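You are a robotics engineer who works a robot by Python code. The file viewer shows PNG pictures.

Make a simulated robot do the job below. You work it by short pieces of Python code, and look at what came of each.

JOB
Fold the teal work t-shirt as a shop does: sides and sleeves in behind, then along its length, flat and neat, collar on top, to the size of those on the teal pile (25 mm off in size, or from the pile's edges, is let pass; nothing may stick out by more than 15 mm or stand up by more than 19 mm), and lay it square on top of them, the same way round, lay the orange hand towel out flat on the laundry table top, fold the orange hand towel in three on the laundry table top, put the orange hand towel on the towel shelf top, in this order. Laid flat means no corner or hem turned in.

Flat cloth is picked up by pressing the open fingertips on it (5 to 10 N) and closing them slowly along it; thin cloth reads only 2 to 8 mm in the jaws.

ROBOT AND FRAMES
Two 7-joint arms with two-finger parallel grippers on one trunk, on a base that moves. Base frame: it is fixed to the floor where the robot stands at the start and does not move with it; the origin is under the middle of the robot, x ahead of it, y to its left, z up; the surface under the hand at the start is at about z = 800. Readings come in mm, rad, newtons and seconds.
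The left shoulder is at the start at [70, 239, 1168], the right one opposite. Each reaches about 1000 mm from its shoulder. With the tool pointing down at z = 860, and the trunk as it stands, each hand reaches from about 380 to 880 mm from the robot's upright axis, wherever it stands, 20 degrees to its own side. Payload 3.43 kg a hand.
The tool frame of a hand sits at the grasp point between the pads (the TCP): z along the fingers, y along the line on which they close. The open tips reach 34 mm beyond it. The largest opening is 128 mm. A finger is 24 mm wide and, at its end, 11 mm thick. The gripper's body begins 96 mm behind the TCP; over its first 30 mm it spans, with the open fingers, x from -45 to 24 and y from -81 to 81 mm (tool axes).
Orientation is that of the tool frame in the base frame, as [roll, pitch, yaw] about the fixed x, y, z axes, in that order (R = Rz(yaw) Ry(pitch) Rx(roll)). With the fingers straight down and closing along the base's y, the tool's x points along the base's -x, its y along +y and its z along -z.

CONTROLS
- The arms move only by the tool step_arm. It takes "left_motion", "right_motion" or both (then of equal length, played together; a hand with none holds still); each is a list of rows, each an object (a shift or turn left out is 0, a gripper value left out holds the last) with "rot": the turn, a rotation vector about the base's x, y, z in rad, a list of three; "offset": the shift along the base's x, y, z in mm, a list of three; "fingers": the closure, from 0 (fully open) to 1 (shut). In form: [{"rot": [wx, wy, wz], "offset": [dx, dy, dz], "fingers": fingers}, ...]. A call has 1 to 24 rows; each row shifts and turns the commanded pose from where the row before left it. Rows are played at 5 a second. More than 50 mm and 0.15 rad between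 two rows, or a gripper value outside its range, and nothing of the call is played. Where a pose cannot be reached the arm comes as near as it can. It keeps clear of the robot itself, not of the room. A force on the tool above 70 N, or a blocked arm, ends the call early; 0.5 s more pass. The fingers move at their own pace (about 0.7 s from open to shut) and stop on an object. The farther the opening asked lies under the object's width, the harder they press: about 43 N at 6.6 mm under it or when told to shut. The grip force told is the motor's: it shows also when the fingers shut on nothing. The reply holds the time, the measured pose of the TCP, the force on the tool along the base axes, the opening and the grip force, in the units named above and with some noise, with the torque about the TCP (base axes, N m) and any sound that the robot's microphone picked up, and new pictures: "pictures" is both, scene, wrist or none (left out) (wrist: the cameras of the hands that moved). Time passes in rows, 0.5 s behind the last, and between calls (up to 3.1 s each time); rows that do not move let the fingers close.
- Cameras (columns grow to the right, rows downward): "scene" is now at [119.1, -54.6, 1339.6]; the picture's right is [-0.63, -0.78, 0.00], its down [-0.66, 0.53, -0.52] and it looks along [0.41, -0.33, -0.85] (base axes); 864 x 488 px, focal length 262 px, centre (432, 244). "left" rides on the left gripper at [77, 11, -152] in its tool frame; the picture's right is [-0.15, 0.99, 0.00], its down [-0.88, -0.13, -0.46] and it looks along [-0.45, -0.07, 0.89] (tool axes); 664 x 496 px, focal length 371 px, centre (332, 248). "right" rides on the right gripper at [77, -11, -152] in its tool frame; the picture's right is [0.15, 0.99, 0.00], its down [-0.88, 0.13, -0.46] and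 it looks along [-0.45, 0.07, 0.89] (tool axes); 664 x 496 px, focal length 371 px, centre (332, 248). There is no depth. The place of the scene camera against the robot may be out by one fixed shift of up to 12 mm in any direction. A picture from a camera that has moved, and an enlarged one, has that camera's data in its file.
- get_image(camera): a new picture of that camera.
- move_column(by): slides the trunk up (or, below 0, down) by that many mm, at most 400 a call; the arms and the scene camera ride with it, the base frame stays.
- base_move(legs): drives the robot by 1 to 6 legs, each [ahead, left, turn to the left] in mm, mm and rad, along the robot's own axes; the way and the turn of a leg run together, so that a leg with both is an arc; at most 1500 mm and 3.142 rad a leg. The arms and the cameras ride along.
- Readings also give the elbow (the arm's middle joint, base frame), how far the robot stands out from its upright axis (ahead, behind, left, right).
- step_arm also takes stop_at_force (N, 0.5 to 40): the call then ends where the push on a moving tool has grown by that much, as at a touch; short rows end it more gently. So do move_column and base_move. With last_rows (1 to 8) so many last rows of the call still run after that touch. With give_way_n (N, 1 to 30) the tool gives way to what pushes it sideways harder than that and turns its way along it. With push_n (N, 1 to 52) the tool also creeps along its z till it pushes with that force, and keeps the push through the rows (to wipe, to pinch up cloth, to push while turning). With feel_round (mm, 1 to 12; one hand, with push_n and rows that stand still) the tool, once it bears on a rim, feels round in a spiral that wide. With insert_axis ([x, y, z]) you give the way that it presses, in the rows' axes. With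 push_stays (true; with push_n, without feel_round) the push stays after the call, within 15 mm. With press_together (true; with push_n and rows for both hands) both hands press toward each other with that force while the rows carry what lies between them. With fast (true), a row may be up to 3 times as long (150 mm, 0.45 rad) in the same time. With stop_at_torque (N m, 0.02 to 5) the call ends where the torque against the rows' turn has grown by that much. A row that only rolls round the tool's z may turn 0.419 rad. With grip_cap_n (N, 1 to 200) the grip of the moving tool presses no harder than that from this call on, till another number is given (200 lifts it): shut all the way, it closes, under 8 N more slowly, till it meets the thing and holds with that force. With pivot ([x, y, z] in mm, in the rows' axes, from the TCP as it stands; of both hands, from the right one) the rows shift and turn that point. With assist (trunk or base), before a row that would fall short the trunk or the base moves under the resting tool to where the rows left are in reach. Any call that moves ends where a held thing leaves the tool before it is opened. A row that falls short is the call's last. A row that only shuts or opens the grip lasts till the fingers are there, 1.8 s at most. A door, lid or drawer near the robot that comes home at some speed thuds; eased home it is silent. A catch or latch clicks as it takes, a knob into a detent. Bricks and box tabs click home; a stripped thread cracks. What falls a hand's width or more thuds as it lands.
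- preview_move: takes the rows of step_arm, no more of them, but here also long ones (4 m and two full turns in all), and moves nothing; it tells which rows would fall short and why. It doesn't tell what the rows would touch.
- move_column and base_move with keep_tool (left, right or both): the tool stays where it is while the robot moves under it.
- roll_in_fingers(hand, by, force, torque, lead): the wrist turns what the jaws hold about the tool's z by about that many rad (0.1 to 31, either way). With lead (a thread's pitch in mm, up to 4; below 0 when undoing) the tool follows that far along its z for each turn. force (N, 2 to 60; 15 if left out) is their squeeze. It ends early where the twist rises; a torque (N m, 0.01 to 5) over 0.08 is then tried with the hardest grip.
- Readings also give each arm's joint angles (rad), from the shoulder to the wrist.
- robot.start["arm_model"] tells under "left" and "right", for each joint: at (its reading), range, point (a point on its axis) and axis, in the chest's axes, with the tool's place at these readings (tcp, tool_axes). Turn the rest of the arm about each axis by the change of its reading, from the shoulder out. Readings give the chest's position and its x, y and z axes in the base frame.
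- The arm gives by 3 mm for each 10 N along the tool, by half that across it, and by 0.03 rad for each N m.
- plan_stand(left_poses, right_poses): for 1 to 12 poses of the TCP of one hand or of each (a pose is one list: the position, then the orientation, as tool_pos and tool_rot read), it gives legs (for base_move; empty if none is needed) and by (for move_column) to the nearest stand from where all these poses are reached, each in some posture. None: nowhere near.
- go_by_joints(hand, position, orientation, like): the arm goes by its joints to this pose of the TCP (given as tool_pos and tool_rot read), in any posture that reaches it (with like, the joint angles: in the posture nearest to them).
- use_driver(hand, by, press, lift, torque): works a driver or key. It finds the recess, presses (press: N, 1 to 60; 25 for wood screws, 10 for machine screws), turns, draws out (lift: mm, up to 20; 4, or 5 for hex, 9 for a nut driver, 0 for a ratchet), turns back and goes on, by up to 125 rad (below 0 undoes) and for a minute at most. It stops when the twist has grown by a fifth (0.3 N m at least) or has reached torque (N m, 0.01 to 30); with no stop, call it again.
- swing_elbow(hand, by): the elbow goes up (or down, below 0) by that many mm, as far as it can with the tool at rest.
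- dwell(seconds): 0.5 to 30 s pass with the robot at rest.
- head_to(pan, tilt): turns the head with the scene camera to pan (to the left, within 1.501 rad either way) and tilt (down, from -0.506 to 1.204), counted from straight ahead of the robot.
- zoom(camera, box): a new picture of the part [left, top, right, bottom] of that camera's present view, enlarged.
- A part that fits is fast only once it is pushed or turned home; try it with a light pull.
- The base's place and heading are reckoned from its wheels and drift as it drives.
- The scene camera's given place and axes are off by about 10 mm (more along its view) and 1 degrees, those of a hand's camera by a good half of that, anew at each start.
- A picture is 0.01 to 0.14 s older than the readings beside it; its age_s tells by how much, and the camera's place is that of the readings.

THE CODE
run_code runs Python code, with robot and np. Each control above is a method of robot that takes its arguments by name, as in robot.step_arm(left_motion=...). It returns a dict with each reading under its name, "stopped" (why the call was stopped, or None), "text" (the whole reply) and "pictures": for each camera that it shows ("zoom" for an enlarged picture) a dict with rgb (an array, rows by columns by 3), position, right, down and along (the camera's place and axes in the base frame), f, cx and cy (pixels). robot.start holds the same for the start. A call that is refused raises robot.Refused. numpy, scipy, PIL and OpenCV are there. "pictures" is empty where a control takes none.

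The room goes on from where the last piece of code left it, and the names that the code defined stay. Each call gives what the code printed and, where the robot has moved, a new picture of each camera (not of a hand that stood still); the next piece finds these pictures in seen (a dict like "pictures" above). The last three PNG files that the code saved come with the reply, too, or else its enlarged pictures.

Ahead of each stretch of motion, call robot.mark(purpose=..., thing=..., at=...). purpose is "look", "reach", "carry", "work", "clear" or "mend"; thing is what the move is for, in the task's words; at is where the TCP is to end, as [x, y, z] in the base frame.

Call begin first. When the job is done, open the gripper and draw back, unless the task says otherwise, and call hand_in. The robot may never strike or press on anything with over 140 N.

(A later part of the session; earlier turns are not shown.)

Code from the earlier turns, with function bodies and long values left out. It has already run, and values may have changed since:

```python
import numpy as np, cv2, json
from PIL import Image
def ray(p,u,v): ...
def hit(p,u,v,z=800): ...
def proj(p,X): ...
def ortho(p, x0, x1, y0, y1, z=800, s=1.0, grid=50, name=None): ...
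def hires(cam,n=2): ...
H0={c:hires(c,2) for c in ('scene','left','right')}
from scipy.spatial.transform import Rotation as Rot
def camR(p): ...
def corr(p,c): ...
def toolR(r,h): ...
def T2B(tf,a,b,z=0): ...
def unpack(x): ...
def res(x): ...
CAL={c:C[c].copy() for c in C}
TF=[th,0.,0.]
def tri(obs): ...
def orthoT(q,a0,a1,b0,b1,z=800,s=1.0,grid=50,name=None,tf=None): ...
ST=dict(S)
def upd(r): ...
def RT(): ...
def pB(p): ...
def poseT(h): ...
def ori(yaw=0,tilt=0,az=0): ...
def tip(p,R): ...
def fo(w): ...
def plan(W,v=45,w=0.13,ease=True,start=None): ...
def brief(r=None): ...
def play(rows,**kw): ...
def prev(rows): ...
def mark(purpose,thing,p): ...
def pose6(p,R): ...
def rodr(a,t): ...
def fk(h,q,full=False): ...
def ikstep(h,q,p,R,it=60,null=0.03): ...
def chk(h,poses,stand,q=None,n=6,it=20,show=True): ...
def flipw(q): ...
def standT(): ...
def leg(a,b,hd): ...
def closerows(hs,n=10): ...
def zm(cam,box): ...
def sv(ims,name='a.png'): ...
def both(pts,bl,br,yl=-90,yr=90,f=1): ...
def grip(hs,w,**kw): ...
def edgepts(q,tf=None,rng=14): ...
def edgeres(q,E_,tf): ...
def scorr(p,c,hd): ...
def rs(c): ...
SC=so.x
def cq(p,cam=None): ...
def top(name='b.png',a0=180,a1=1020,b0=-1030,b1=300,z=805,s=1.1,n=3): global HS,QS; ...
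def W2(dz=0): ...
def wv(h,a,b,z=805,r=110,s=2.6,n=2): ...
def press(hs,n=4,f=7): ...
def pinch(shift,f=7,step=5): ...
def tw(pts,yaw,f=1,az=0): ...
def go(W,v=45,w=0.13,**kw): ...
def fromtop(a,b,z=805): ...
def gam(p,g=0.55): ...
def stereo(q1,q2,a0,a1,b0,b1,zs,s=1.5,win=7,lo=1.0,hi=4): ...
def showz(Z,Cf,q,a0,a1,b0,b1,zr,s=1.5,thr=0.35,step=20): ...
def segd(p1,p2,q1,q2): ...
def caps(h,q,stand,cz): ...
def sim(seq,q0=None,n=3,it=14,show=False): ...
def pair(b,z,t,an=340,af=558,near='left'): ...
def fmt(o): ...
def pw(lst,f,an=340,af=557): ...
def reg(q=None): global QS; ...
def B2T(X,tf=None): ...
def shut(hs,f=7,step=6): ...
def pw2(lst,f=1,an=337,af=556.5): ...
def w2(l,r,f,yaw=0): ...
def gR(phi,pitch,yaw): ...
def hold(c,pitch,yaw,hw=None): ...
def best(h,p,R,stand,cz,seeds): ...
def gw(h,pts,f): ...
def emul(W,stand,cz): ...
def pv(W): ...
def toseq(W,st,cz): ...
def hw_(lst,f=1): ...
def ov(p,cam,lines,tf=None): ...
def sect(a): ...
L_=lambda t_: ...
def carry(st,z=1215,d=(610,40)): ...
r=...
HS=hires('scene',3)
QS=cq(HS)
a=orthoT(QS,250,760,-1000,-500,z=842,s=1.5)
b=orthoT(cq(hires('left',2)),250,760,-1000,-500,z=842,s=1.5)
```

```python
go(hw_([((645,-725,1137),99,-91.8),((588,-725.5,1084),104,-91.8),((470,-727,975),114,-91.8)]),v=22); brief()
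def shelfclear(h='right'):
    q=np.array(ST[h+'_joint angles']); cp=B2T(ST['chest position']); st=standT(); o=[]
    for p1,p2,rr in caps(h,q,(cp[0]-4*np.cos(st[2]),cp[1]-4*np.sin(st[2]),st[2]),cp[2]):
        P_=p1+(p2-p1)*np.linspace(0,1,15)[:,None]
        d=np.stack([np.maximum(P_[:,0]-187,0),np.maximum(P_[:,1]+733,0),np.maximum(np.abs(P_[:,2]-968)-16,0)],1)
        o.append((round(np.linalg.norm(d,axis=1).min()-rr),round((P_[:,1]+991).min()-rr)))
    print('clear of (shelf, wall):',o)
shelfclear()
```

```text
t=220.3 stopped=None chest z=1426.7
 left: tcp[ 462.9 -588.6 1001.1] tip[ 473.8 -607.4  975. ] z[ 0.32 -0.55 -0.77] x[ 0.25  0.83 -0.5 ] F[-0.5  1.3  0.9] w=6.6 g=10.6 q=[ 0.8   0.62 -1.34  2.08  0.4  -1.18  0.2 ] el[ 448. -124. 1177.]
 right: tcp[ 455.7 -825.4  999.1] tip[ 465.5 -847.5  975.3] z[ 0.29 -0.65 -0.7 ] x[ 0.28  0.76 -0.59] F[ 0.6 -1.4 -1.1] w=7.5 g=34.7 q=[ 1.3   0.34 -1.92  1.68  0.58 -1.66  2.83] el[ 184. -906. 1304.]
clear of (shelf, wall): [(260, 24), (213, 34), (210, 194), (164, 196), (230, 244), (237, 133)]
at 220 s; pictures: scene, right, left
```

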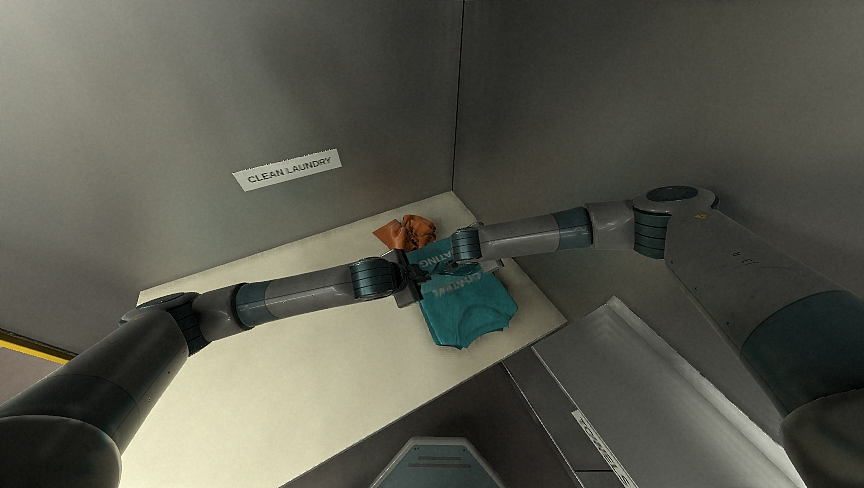

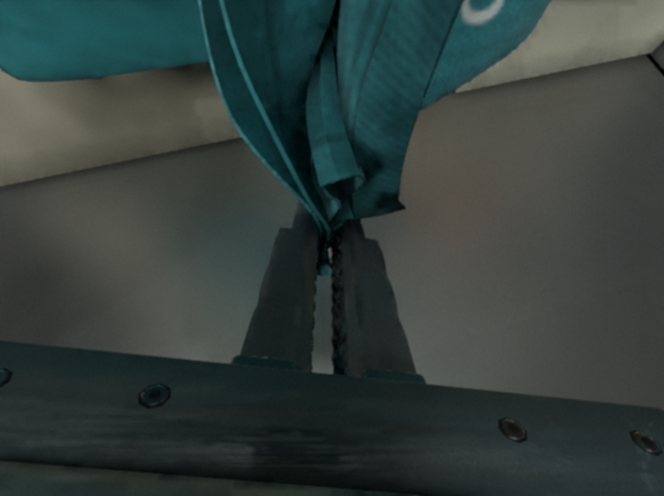

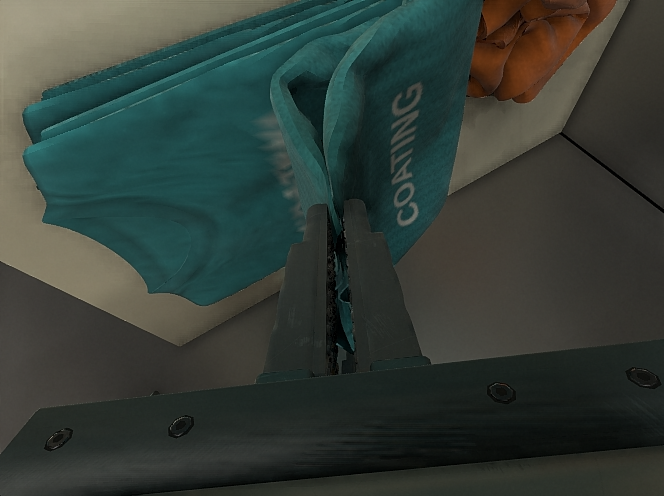

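```python
REST=[((400,-728,915),120,-91.8),((339,-729,864),125,-91.8),((305,-712,905),125,-91.8)]
for st in[(-75,-305,-0.6),(-70,-305,-0.5)]:
    W=hw_([((470,-727,975),114,-91.8)]+REST); print(st,pv(emul(W,st,1427))[:300]); sim(toseq(W,st,1427),show=True)
r=upd(robot.base_move(legs=[leg(-75,-305,-0.56)],keep_tool='both')); print(r['stopped'])
HS=hires('scene',3); QS=cq(HS); TF[:]=list(reg(QS)); print(standT()); brief(); shelfclear()
orthoT(QS,250,760,-1000,-500,z=850,s=1.5,name='b.png');
```

```text
(-75, -305, -0.6) every row is in reach
[ -75.  -305.    -0.6] 1427 (0, np.float64(0.37), 'r6', 52) elbows [ 463. -128. 1169.] [  70. -787. 1155.] [ 0.8  0.6 -1.3  2.   0.4 -1.2  0.2] [ 0.8  0.3 -1.1  1.5  0.  -1.6  2.1]
[ -75.  -305.    -0.6] 1427 (0, np.float64(0.52), 'l4', 52) elbows [ 395. -135. 1098.] [ -35. -697. 1045.] [ 0.6  0.5 -1.3  2.   0.  -1.3  0.2] [ 0.4  0.2 -0.7  1.6 -0.4 -1.4  1.9]
[ -75.  -305.    -0.6] 1427 (0, np.float64(0.55), 'r2', 52) elbows [ 305. -131. 1040.] [-112. -626. 1009.] [ 0.3  0.3 -1.2  1.9 -0.3 -1.3  0.2] [ 0.1  0.1 -0.5  1.7 -0.5 -1.2  1.8]
[ -75.  -305.    -0.6] 1427 (0, np.float64(0.44), 'l4', 52) elbows [ 250. -117. 1019.] [-137. -598. 1003.] [ 0.2  0.3 -1.1  2.1 -0.3 -1.4 -0. ] [ 0.   0.1 -0.4  1.9 -0.5 -1.3  1.7]
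(-70, -305, -0.5) every row is in reach
[ -70.  -305.    -0.5] 1427 (0, np.float64(0.32), 'r6', 52) elbows [ 446. -125. 1163.] [  78. -807. 1151.] [ 0.8  0.5 -1.3  1.9  0.4 -1.2  0.2] [ 0.8  0.4 -1.1  1.6  0.1 -1.7  2.2]
[ -70.  -305.    -0.5] 1427 (0, np.float64(0.53), 'r6', 52) elbows [ 376. -130. 1092.] [ -34. -700. 1037.] [ 0.6  0.4 -1.3  1.9  0.1 -1.3  0.2] [ 0.3  0.3 -0.6  1.7 -0.4 -1.5  1.9]
[ -70.  -305.    -0.5] 1427 (0, np.float64(0.57), 'r2', 52) elbows [ 286. -127. 1036.] [-111. -623. 1005.] [ 0.4  0.3 -1.3  1.9 -0.2 -1.2  0.1] [ 0.   0.2 -0.3  1.8 -0.5 -1.2  1.8]
[ -70.  -305.    -0.5] 1427 (0, np.float64(0.49), 'l4', 52) elbows [ 235. -115. 1017.] [-136. -594. 1001.] [ 0.2  0.2 -1.2  2.  -0.3 -1.3 -0.1] [-0.1  0.1 -0.3  2.  -0.5 -1.3  1.7]
None
reg [  0.162 -10.912  -5.184] {'front': (28, -0.9), 'back': (40, 0.7), 'left': (4, -2.8), 'right': (17, 0.3)}
[ -73.435 -303.137   -0.56 ]
t=223.2 stopped=None chest z=1428.2
 left: tcp[ 462.3 -589.4 1000.6] tip[ 473.4 -608.2  974.5] z[ 0.32 -0.55 -0.77] x[ 0.25  0.83 -0.5 ] F[-0.6  1.6  1. ] w=6.6 g=10.9 q=[ 0.83  0.55 -1.33  1.98  0.39 -1.2   0.24] el[ 460. -127. 1176.]
 right: tcp[ 455.5 -826.3  998.6] tip[ 465.3 -848.5  974.8] z[ 0.29 -0.65 -0.7 ] x[ 0.29  0.76 -0.59] F[-0.6 -1.6 -1.8] w=7.5 g=35.3 q=[ 1.32  0.34 -1.92  1.54  0.57 -1.49  2.7 ] el[ 138. -852. 1313.]
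clear of (shelf, wall): [(270, 78), (209, 88), (210, 193), (164, 194), (230, 243), (238, 131)]
at 223 s; pictures: scene, b.png
```

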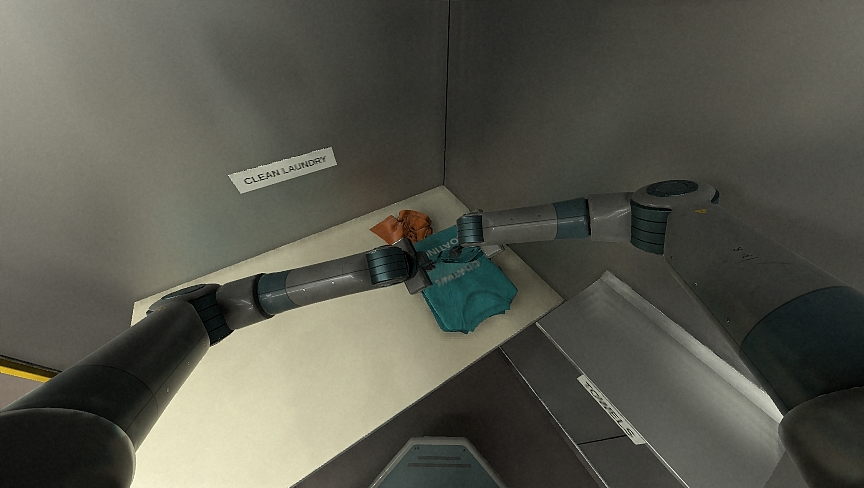

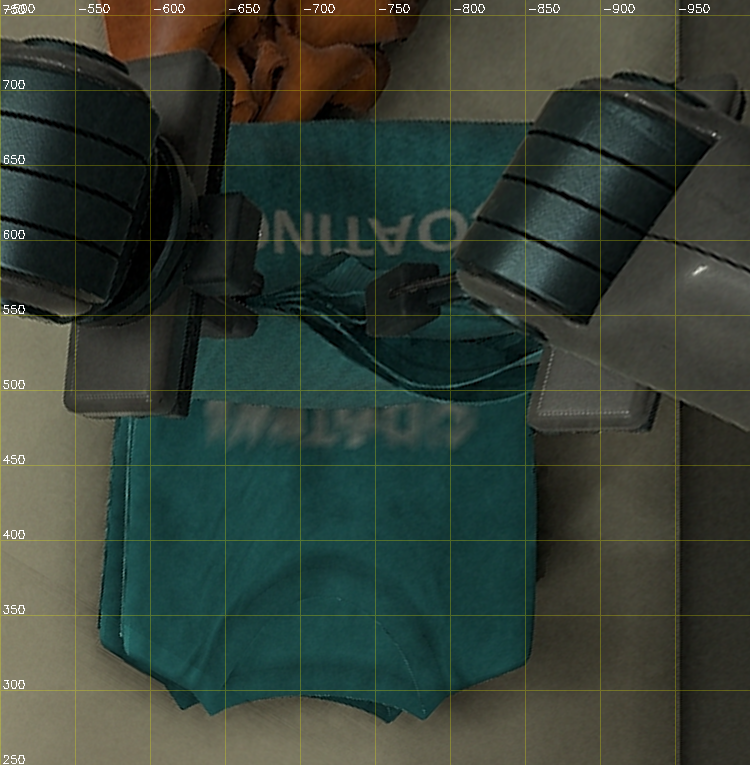

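```python
go(hw_([((405,-728,918),120,-91.8),((368,-728.5,886),124,-91.8)]),v=18); brief(); shelfclear()
HS=hires('scene',3); QS=cq(HS)
sv([orthoT(QS,250,760,-1000,-500,z=858,s=1.5),gam(hires('left',1),0.7),gam(hires('right',1),0.7)],'b.png')
```

```text
t=226.5 stopped=None chest z=1428.1
 left: tcp[ 355.7 -589.9  909.6] tip[ 371. -609.  886.] z[ 0.45 -0.56 -0.69] x[ 0.33  0.83 -0.45] F[0.3 1.7 1.2] w=6.6 g=10.7 q=[ 0.6   0.4  -1.48  1.94 -0.13 -1.28  0.36] el[ 381. -146. 1093.]
 right: tcp[ 349.8 -826.3  907.5] tip[ 363.7 -848.6  885.9] z[ 0.41 -0.66 -0.63] x[ 0.38  0.76 -0.53] F[-0.6 -1.4 -1.5] w=7.4 g=35.1 q=[ 0.81  0.55 -1.56  1.72 -0.02 -1.52  2.67] el[  -9. -859. 1165.]
clear of (shelf, wall): [(122, 70), (51, 80), (56, 192), (31, 194), (74, 242), (107, 130)]
at 227 s; pictures: scene, right, left
```

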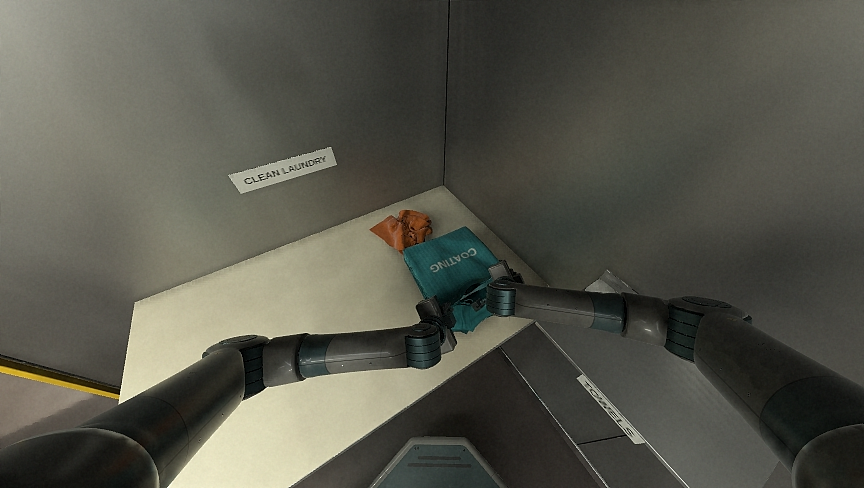

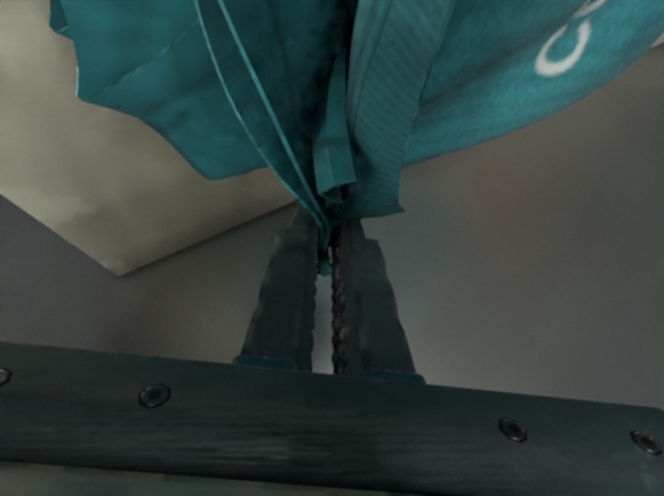

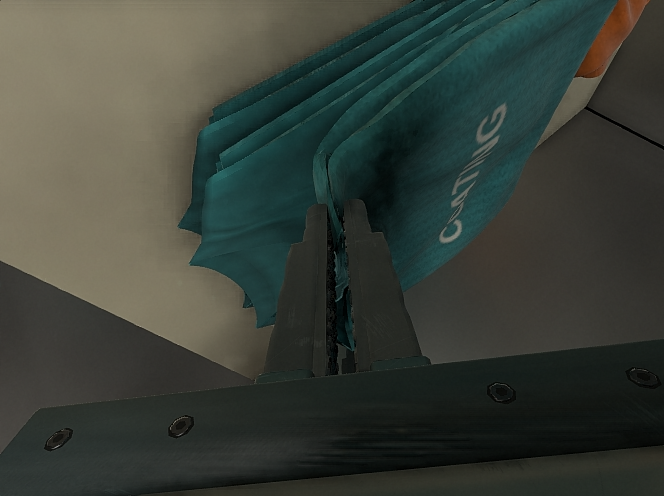

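```python
orthoT(QS,250,760,-1000,-500,z=858,s=1.7,name='b.png')
ql=cq(seen['left'],'left')
for uv in[(538,322),(607,270),(597,281)]: print(B2T(hit(QS,uv[0]*3,uv[1]*3,983)).round())
def toolclear(p,R):
    pts=[]
    for zz in np.linspace(-126,-96,3):
        for x in(-45,24):
            for y in np.linspace(-81,81,9): pts.append((x,y,zz,0))
    for zz in np.linspace(-270,-130,8): pts.append((0,0,zz,45))
    pts.append((85,0,-160,28)); pts=np.array(pts); P_=p+pts[:,:3]@R.T
    d=np.stack([np.maximum(P_[:,0]-187,0),np.maximum(P_[:,1]+733,0),np.maximum(np.abs(P_[:,2]-968)-16,0)],1)
    return round((np.linalg.norm(d,axis=1)-pts[:,3]).min())
print('now',toolclear(*poseT('right')))
for c,p in[((339,-729,864),125),((339,-729,864),118),((339,-729,864),112),((330,-729,864),118),((315,-705,900),118),((325,-700,905),115)]:
    print(c,p,toolclear(*hold(c,p,-91.8)['right']))
```

```text
[ 182. -748.  983.]
[  192. -1032.   983.]
[ 183. -976.  983.]
now 27
(339, -729, 864) 125 10
(339, -729, 864) 118 8
(339, -729, 864) 112 19
(330, -729, 864) 118 0
(315, -705, 900) 118 0
(325, -700, 905) 115 9
at 227 s; pictures: b.png
```

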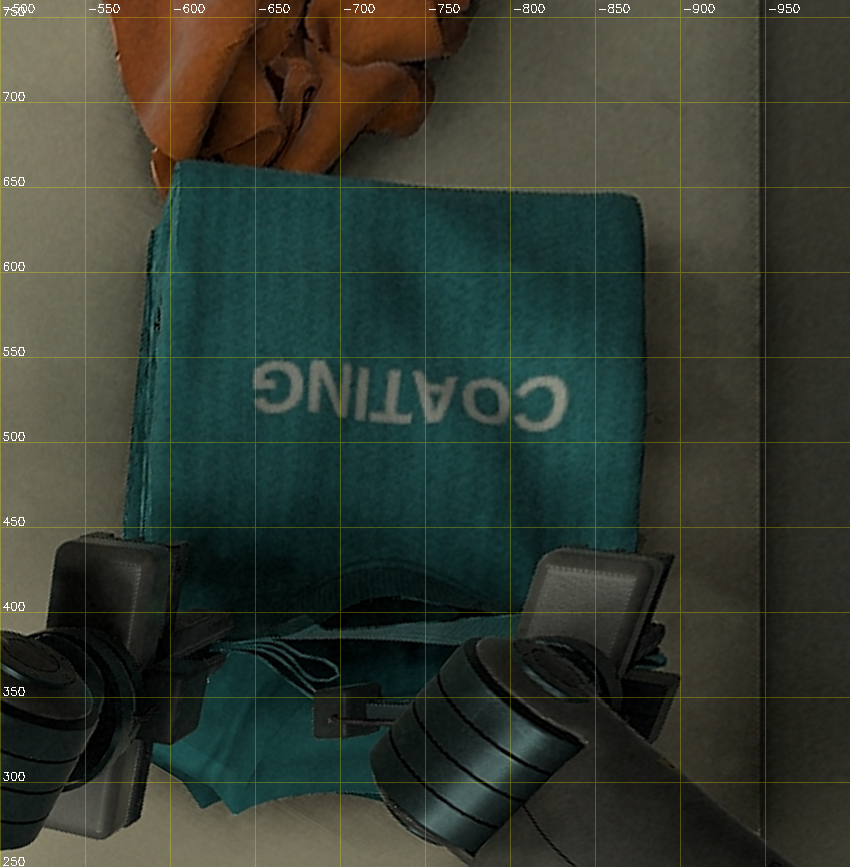

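```python
def Tcam(q,tf):
    t,oa,ob=tf; R=Rot.from_euler('z',-t).as_matrix(); p=dict(q); p['position']=R@np.array(q['position'])-np.array([oa,ob,0])
    for k in('right','down','along'): p[k]=R@np.array(q[k])
    return p
q0=Tcam(scorr(H0['scene'],SC,-0.002),(0.147,0,0)); q0r=Tcam(corr(H0['right'],CAL['right']),(0.147,0,0)); qn=Tcam(QS,TF)
zz=zm('scene',[515,255,645,345]); sv([gam(zz,0.7)],'a.png')
print(tri([(q0,1257,233),(qn,538*3,322*3)]), tri([(q0,1257,233),(q0r,110,66),(qn,538*3,322*3)]))
print(tri([(q0,1365,110),(qn,607*3,270*3)]), tri([(q0,1338,146),(qn,597*3,281*3)]))
```

```text
(array([ 185.428, -753.021,  974.4  ]), [1.6, 2.3]) (array([ 185.068, -745.094,  977.655]), [1.6, 16.4, 7.0])
(array([ 185.014, -994.409, 1018.961]), [0.2, 0.3]) (array([ 183.628, -972.517,  986.577]), [1.0, 1.4])
at 227 s; pictures: a.png
```

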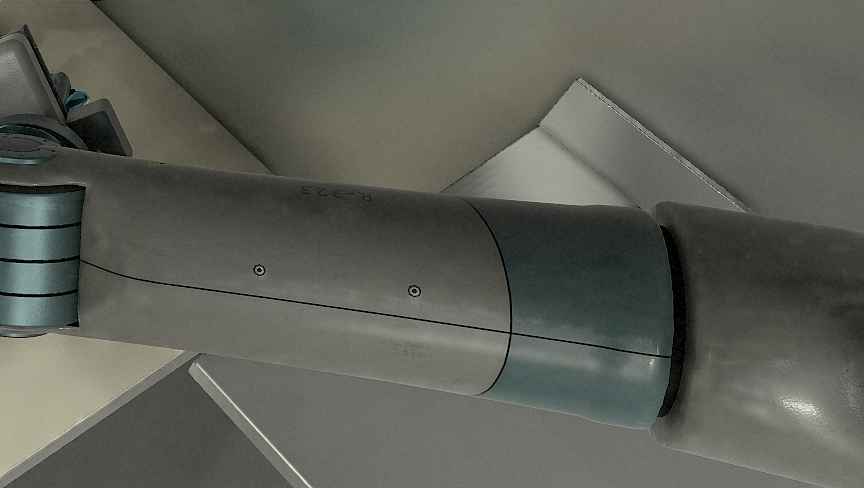

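```python
go(hw_([((342,-724,865),124,-90.5)]),v=8,stop_at_force=8); brief(); shelfclear(); print(toolclear(*poseT('right')))
HS=hires('scene',3); QS=cq(HS)
orthoT(QS,250,720,-950,-500,z=858,s=1.7,name='b.png');
```

```text
t=229.2 stopped=None chest z=1428.2
 left: tcp[ 328.  -585.5  889.1] tip[ 343.8 -604.1  865.4] z[ 0.47 -0.54 -0.7 ] x[ 0.31  0.84 -0.45] F[0.7 1.3 1.3] w=6.7 g=11.5 q=[ 0.54  0.36 -1.49  1.92 -0.2  -1.32  0.39] el[ 359. -149. 1076.]
 right: tcp[ 327.2 -821.6  886.6] tip[ 341.6 -843.7  865.1] z[ 0.42 -0.65 -0.63] x[ 0.37  0.76 -0.53] F[ 1.  -2.1 -0.2] w=7.5 g=35.0 q=[ 0.73  0.57 -1.52  1.74 -0.09 -1.49  2.66] el[ -35. -853. 1147.]
clear of (shelf, wall): [(104, 76), (30, 86), (28, 197), (10, 199), (46, 246), (84, 136)]
8
at 229 s; pictures: scene, right, left, b.png
```

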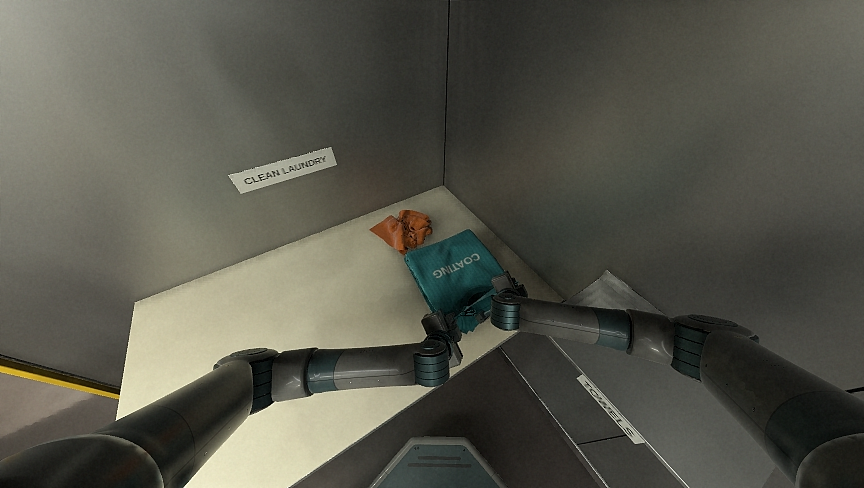

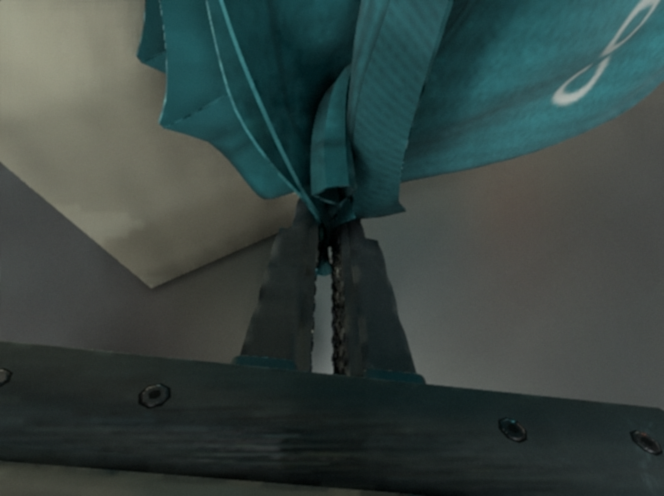

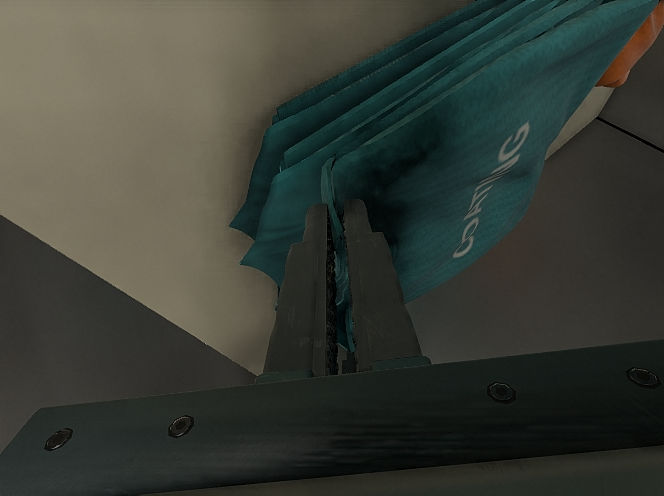

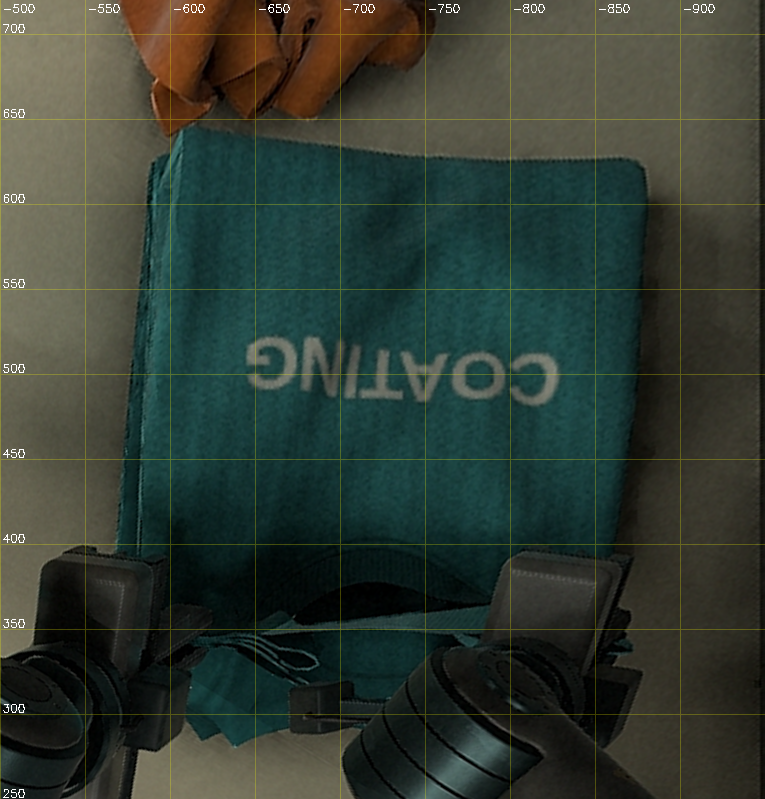

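```python
mark('clear','teal work t-shirt',(330,-560,990))
f=fo(28); W={}
for h,d1,d2 in(('left',(-24,26,30),(-20,75,110)),('right',(-16,32,32),(0,90,115))):
    p,R=poseT(h); W[h]=[(p+d1,R,f),(p+d2,R,f)]
    if h=='right': print([toolclear(p+np.array(d1)*k,R) for k in(0.3,0.6,1)],[toolclear(p+np.array(d1)*(1-k)+np.array(d2)*k,R) for k in(0.3,0.6,1)])
rows=plan(W,v=14)
for h in rows:
    for x in rows[h]: x['fingers']=f
    rows[h]=[dict(offset=[0,0,0],fingers=f)]+rows[h]
if 'every row' in prev(rows)['text']: play(rows)
brief(); shelfclear()
HS=hires('scene',3); QS=cq(HS)
orthoT(QS,250,720,-950,-500,z=858,s=1.7,name='b.png');
```

```text
[0, 0, 0] [5, 27, 66]
14 rows: every row is in reach
t=237.3 stopped=None chest z=1428.0
 left: tcp[ 308.1 -509.4  998.8] tip[ 323.8 -528.1  975.1] z[ 0.46 -0.55 -0.7 ] x[ 0.31  0.84 -0.45] F[-0.4  1.6  0.6] w=27.7 g=0.0 q=[ 0.56  0.49 -1.48  2.35 -0.15 -1.62  0.33] el[ 383. -104. 1096.]
 right: tcp[ 327.5 -731.2 1001.9] tip[ 341.9 -753.2  980.3] z[ 0.42 -0.65 -0.63] x[ 0.37  0.76 -0.53] F[-0.7 -1.7 -0.8] w=28.5 g=0.0 q=[ 0.79  0.48 -1.47  2.05 -0.03 -1.9   2.57] el[  10. -838. 1152.]
clear of (shelf, wall): [(108, 92), (118, 102), (106, 288), (70, 291), (151, 338), (117, 227)]
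at 237 s; pictures: scene, right, left, b.png
```

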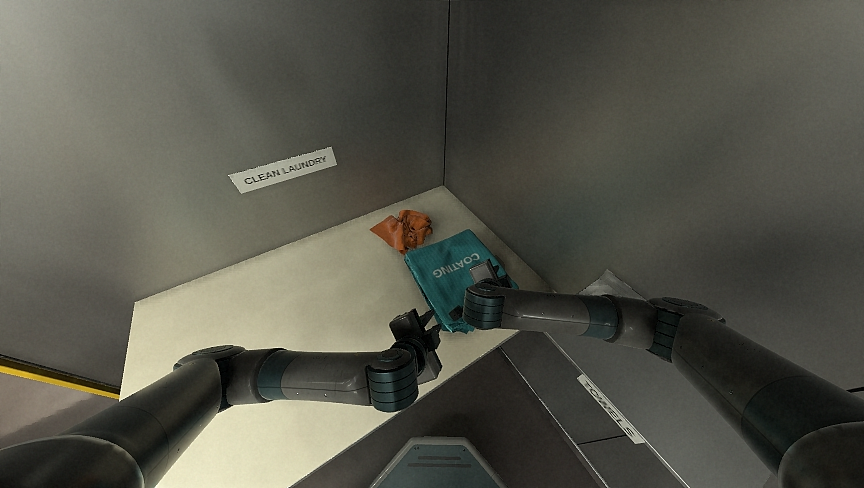

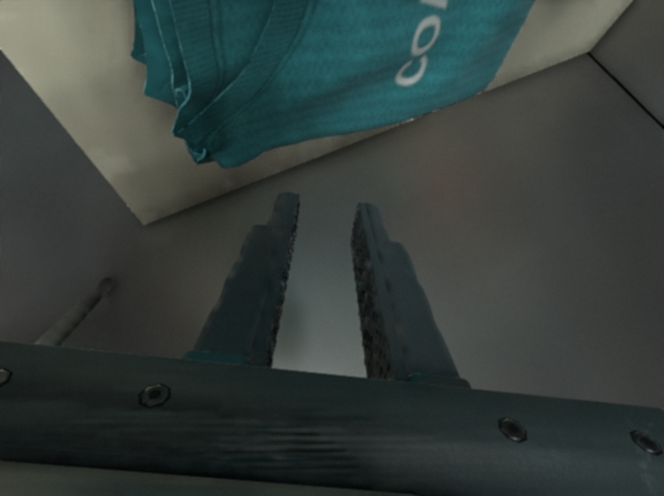

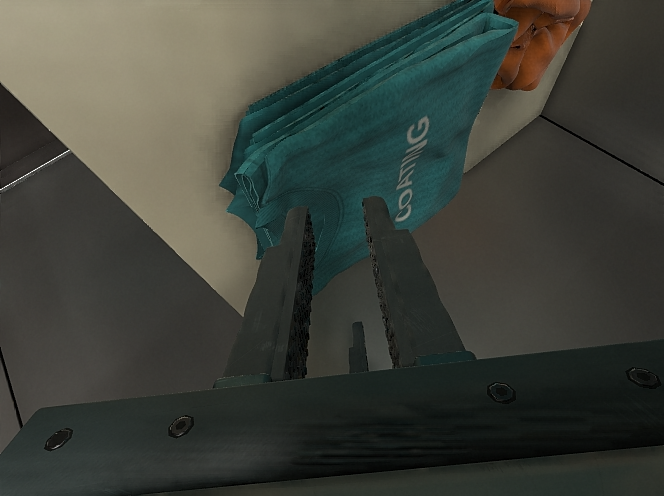

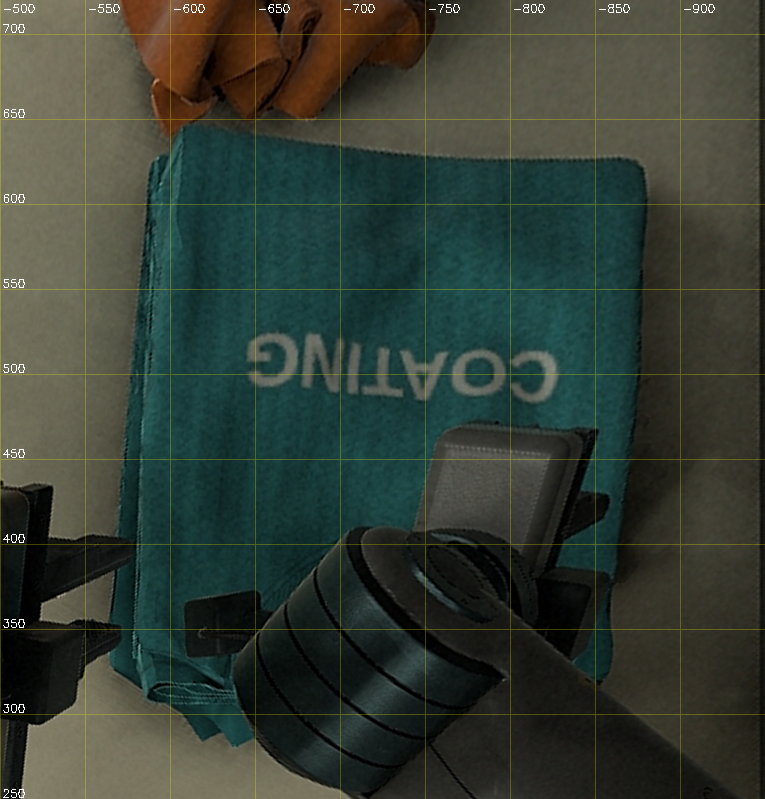

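```python
mark('reach','orange hand towel',(860,-570,840))
go({'right':tw([(420,-715,1100,0)],0,f=0.0)},v=35); brief(); shelfclear()
HS=hires('scene',4); QS=cq(HS); HR=cq(hires('right',3)); HL=cq(hires('left',3))
sv([orthoT(QS,250,700,-930,-530,z=860,s=1.8),orthoT(HR,250,700,-930,-530,z=860,s=1.8)],'b.png')
sv([gam(zm('scene',[400,215,530,345]),0.75),gam(zm('left',[200,0,530,300]),0.7)],'a.png')
```

```text
t=241.3 stopped=None chest z=1427.8
 left: tcp[ 308.7 -509.3  998.9] tip[ 324.4 -528.   975.2] z[ 0.46 -0.55 -0.7 ] x[ 0.31  0.84 -0.45] F[-0.   1.6  0.6] w=27.7 g=0.1 q=[ 0.56  0.49 -1.48  2.35 -0.16 -1.62  0.33] el[ 383. -104. 1095.]
 right: tcp[ 420.  -714.5 1133.5] tip[ 419.9 -714.3 1099.5] z[-0.    0.01 -1.  ] x[-1.  0.  0.] F[ 0.7 -0.7 -2.3] w=125.5 g=0.2 q=[ 1.41  0.42 -1.48  1.6   1.43 -1.6   0.61] el[ 121. -880. 1366.]
clear of (shelf, wall): [(323, 50), (333, 60), (307, 233), (323, 188), (321, 250), (248, 261)]
at 241 s; pictures: scene, right, b.png, a.png
```

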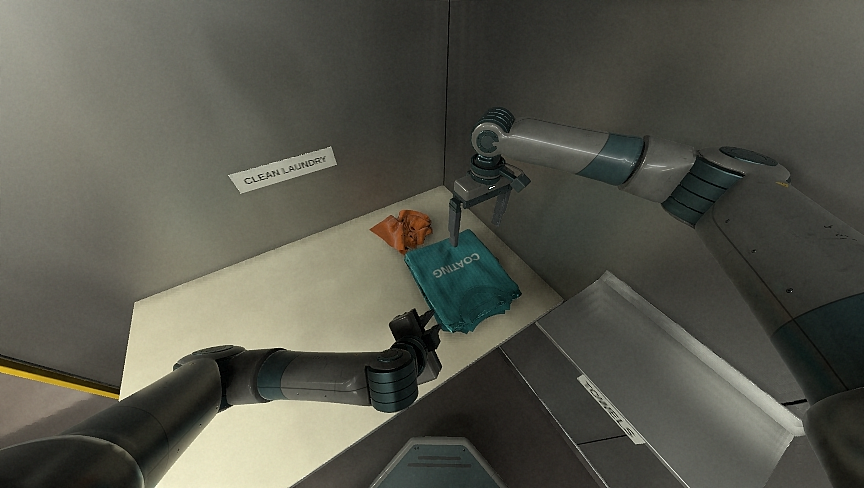

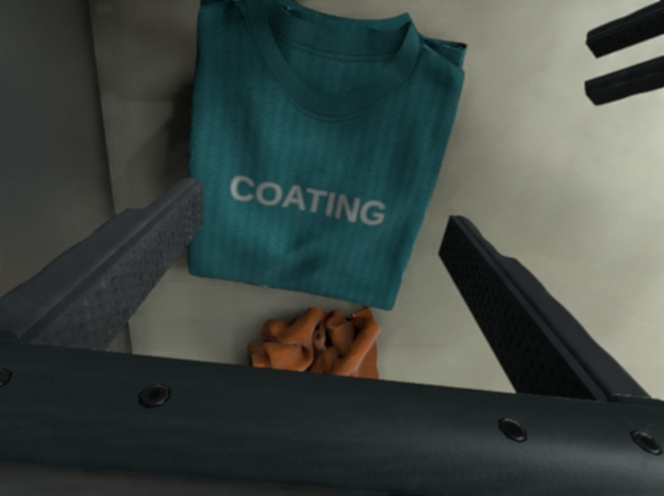

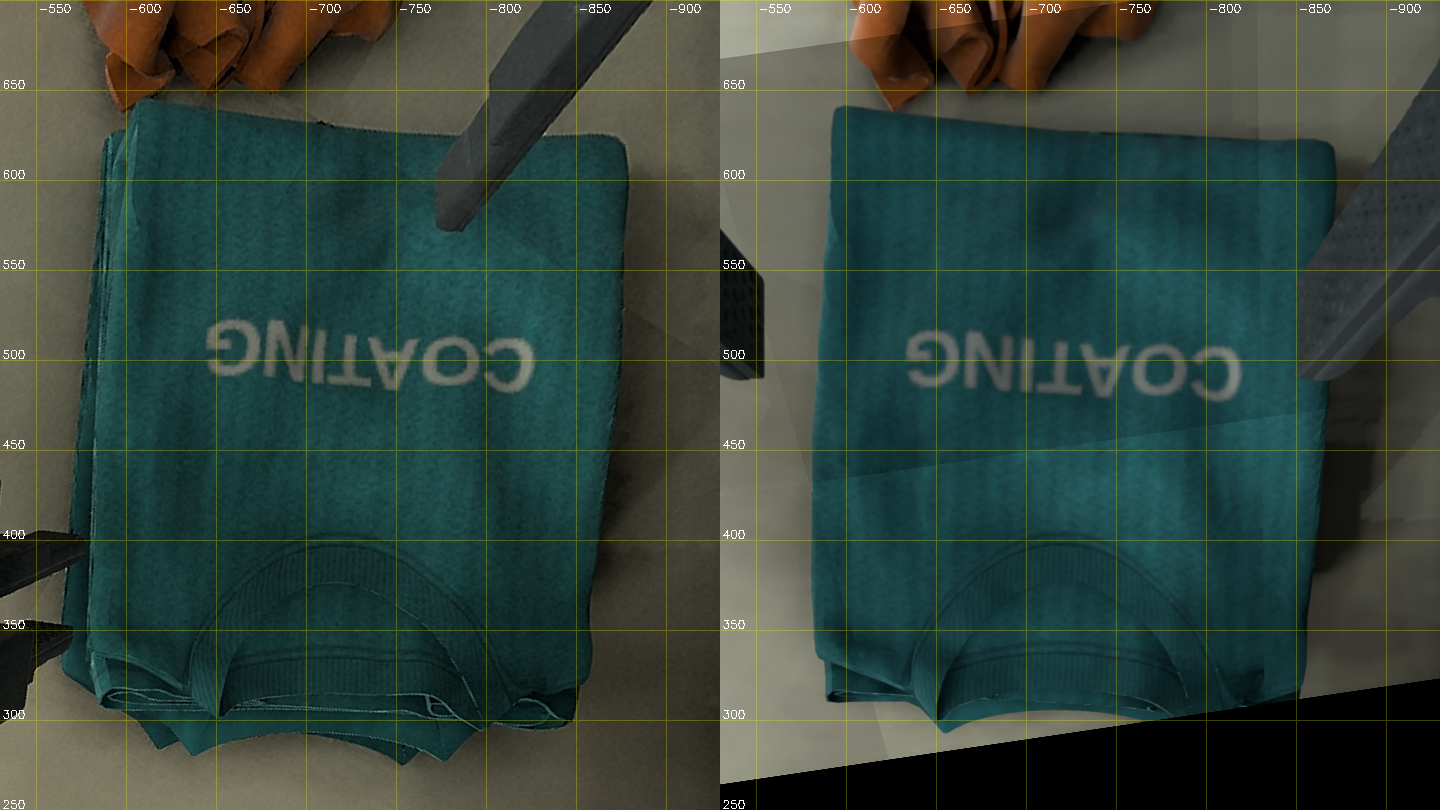

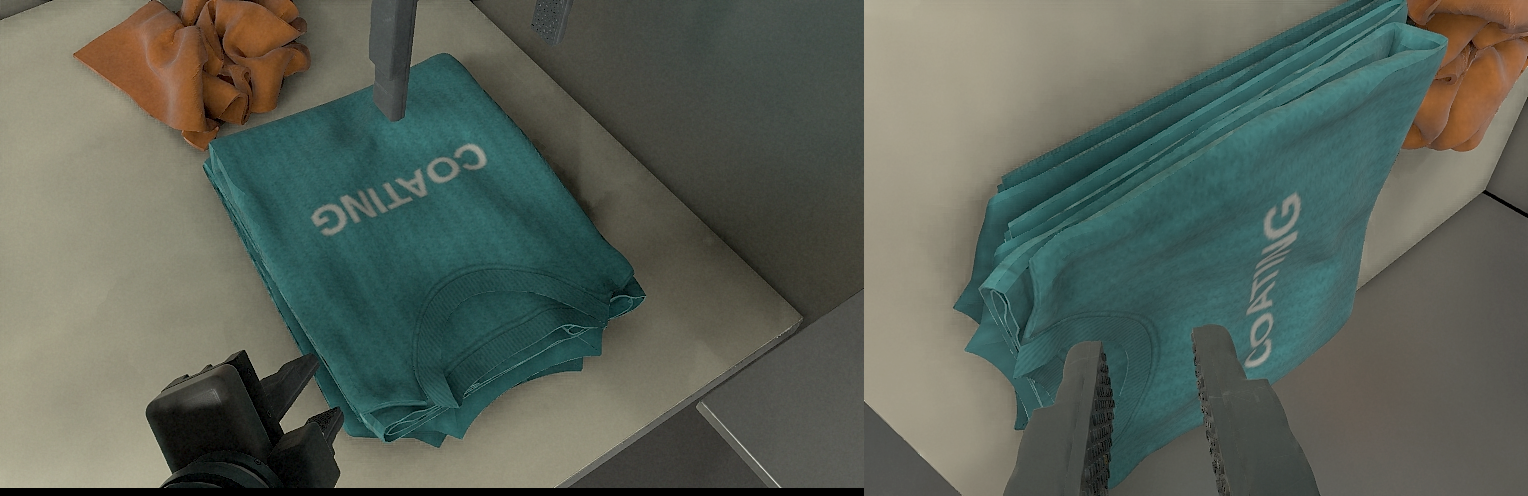

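```python
Z,Cf=stereo(QS,HR,270,670,-900,-560,np.arange(820,900,1.0),s=1.8,win=5); a=showz(Z,Cf,HR,270,670,-900,-560,(835,885),s=1.8)
Image.fromarray(a).save('a.png')
Z2,Cf2=stereo(QS,HL,270,670,-900,-560,np.arange(820,900,1.0),s=1.8,win=5); a=showz(Z2,Cf2,HL,270,670,-900,-560,(835,885),s=1.8)
Image.fromarray(a).save('b.png')
sv([gam(zm('scene',[432,305,482,340]),0.7),gam(zm('scene',[482,280,532,315]),0.7)],'c.png')
```

```text
at 241 s; pictures: a.png, b.png, c.png
```

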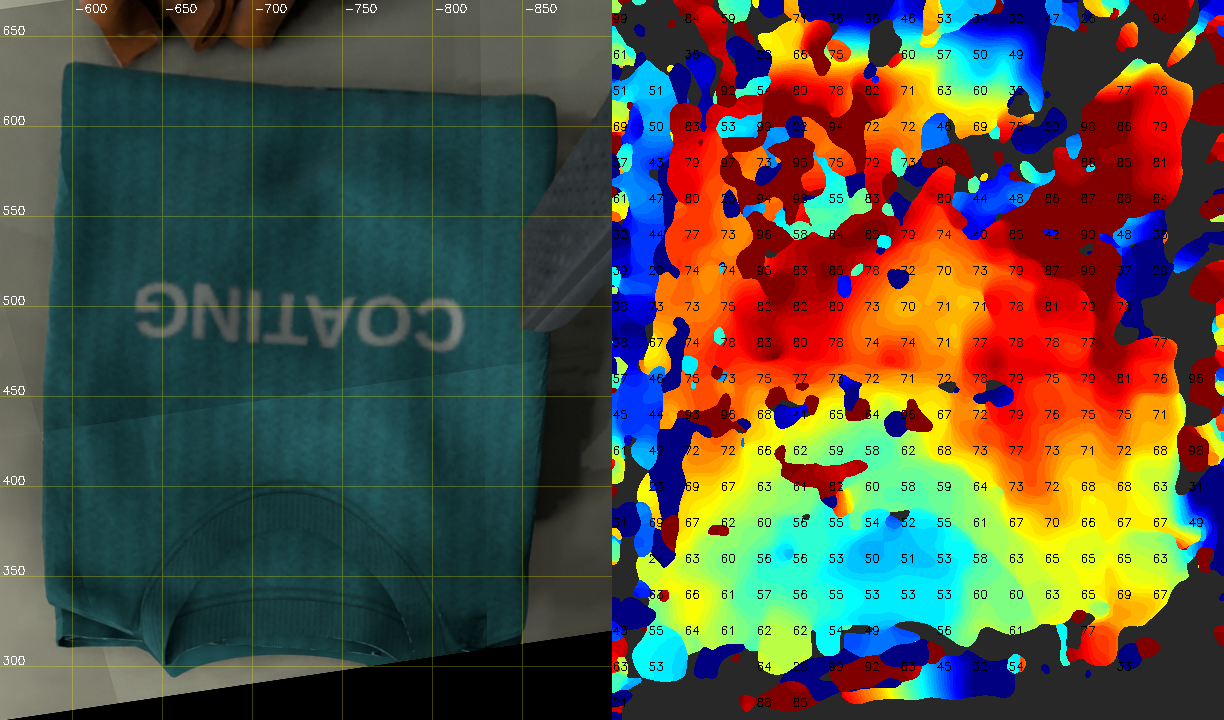

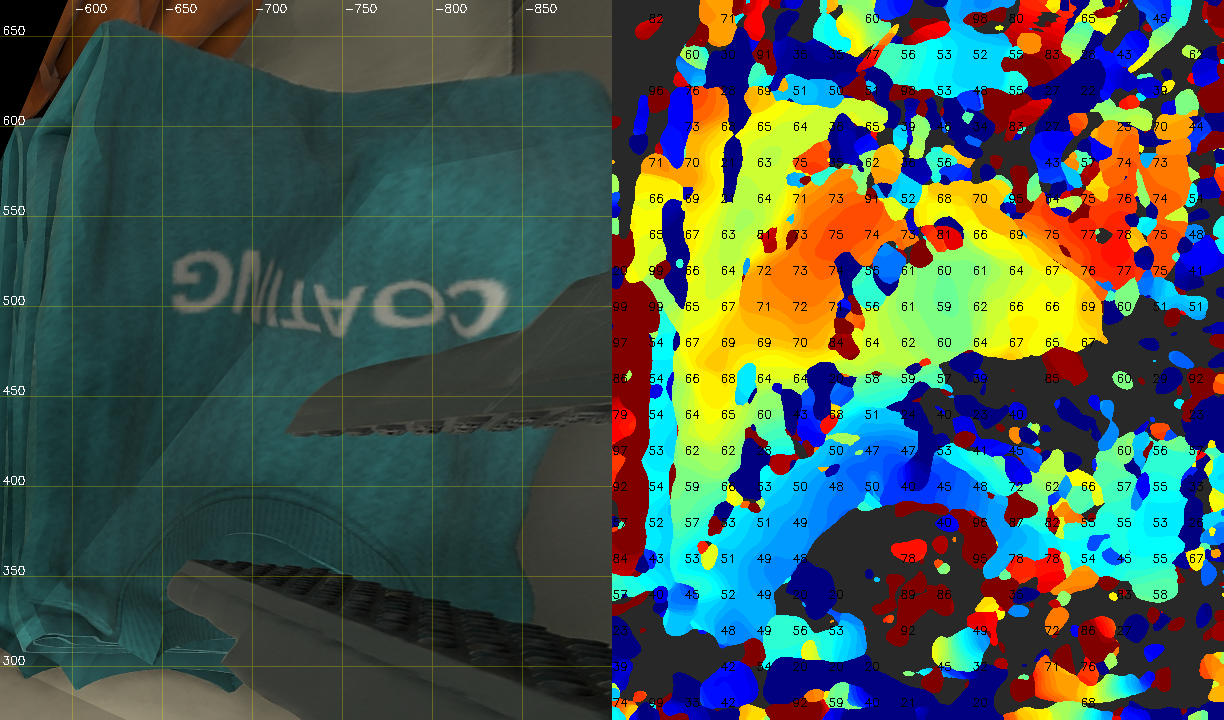

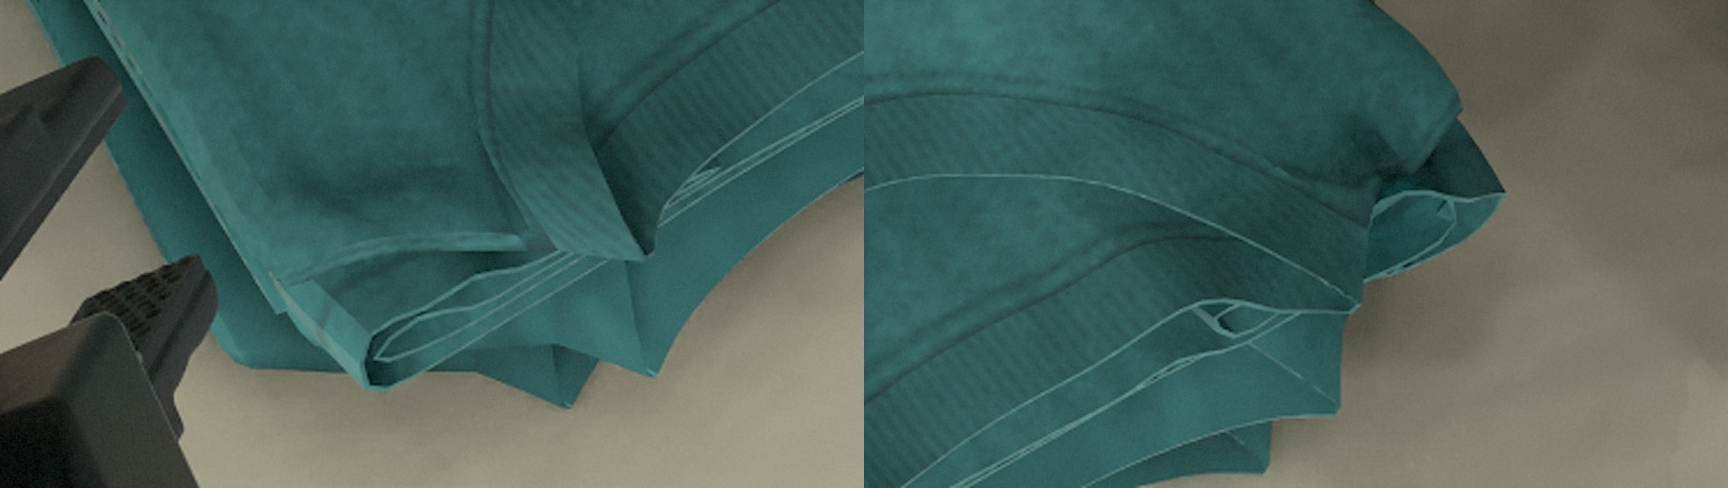

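```python
mark('mend','teal work t-shirt',(337,-612,885))
RL=ori(-90); RR=ori(0,20,-90)
W={'left':[(tip((355,-590,930),RL),RL,1),(tip((362,-612,880),RL),RL,1)],'right':[(tip((370,-800,950),RR),RR,1),(tip((352,-826,884),RR),RR,1)]}
go(W,v=30); brief(); shelfclear()
HS=hires('scene',3); QS=cq(HS); HR=cq(hires('right',2)); HL=cq(hires('left',2))
sv([orthoT(HL,270,430,-740,-560,z=853,s=3.5,grid=20),orthoT(HR,270,430,-890,-710,z=856,s=3.5,grid=20)],'b.png')
```

```text
t=244.0 stopped=None chest z=1428.9
 left: tcp[ 361.6 -612.8  913.9] tip[ 361.7 -612.7  879.9] z[ 0.  0. -1.] x[0. 1. 0.] F[-0.  -0.3 -0.2] w=0.0 g=33.7 q=[ 0.8   0.16 -1.23  1.54  0.79 -1.69  0.19] el[ 398. -275. 1138.]
 right: tcp[ 351.7 -815.7  915.7] tip[ 351.7 -827.4  883.8] z[ 0.   -0.34 -0.94] x[-1. -0. -0.] F[ 0.2 -0.8 -0.5] w=0.0 g=29.5 q=[ 1.18  0.48 -1.76  1.54  0.92 -1.41  0.68] el[  75. -882. 1272.]
clear of (shelf, wall): [(228, 46), (162, 56), (124, 169), (140, 127), (93, 204), (146, 149)]
at 244 s; pictures: scene, right, left, b.png
```

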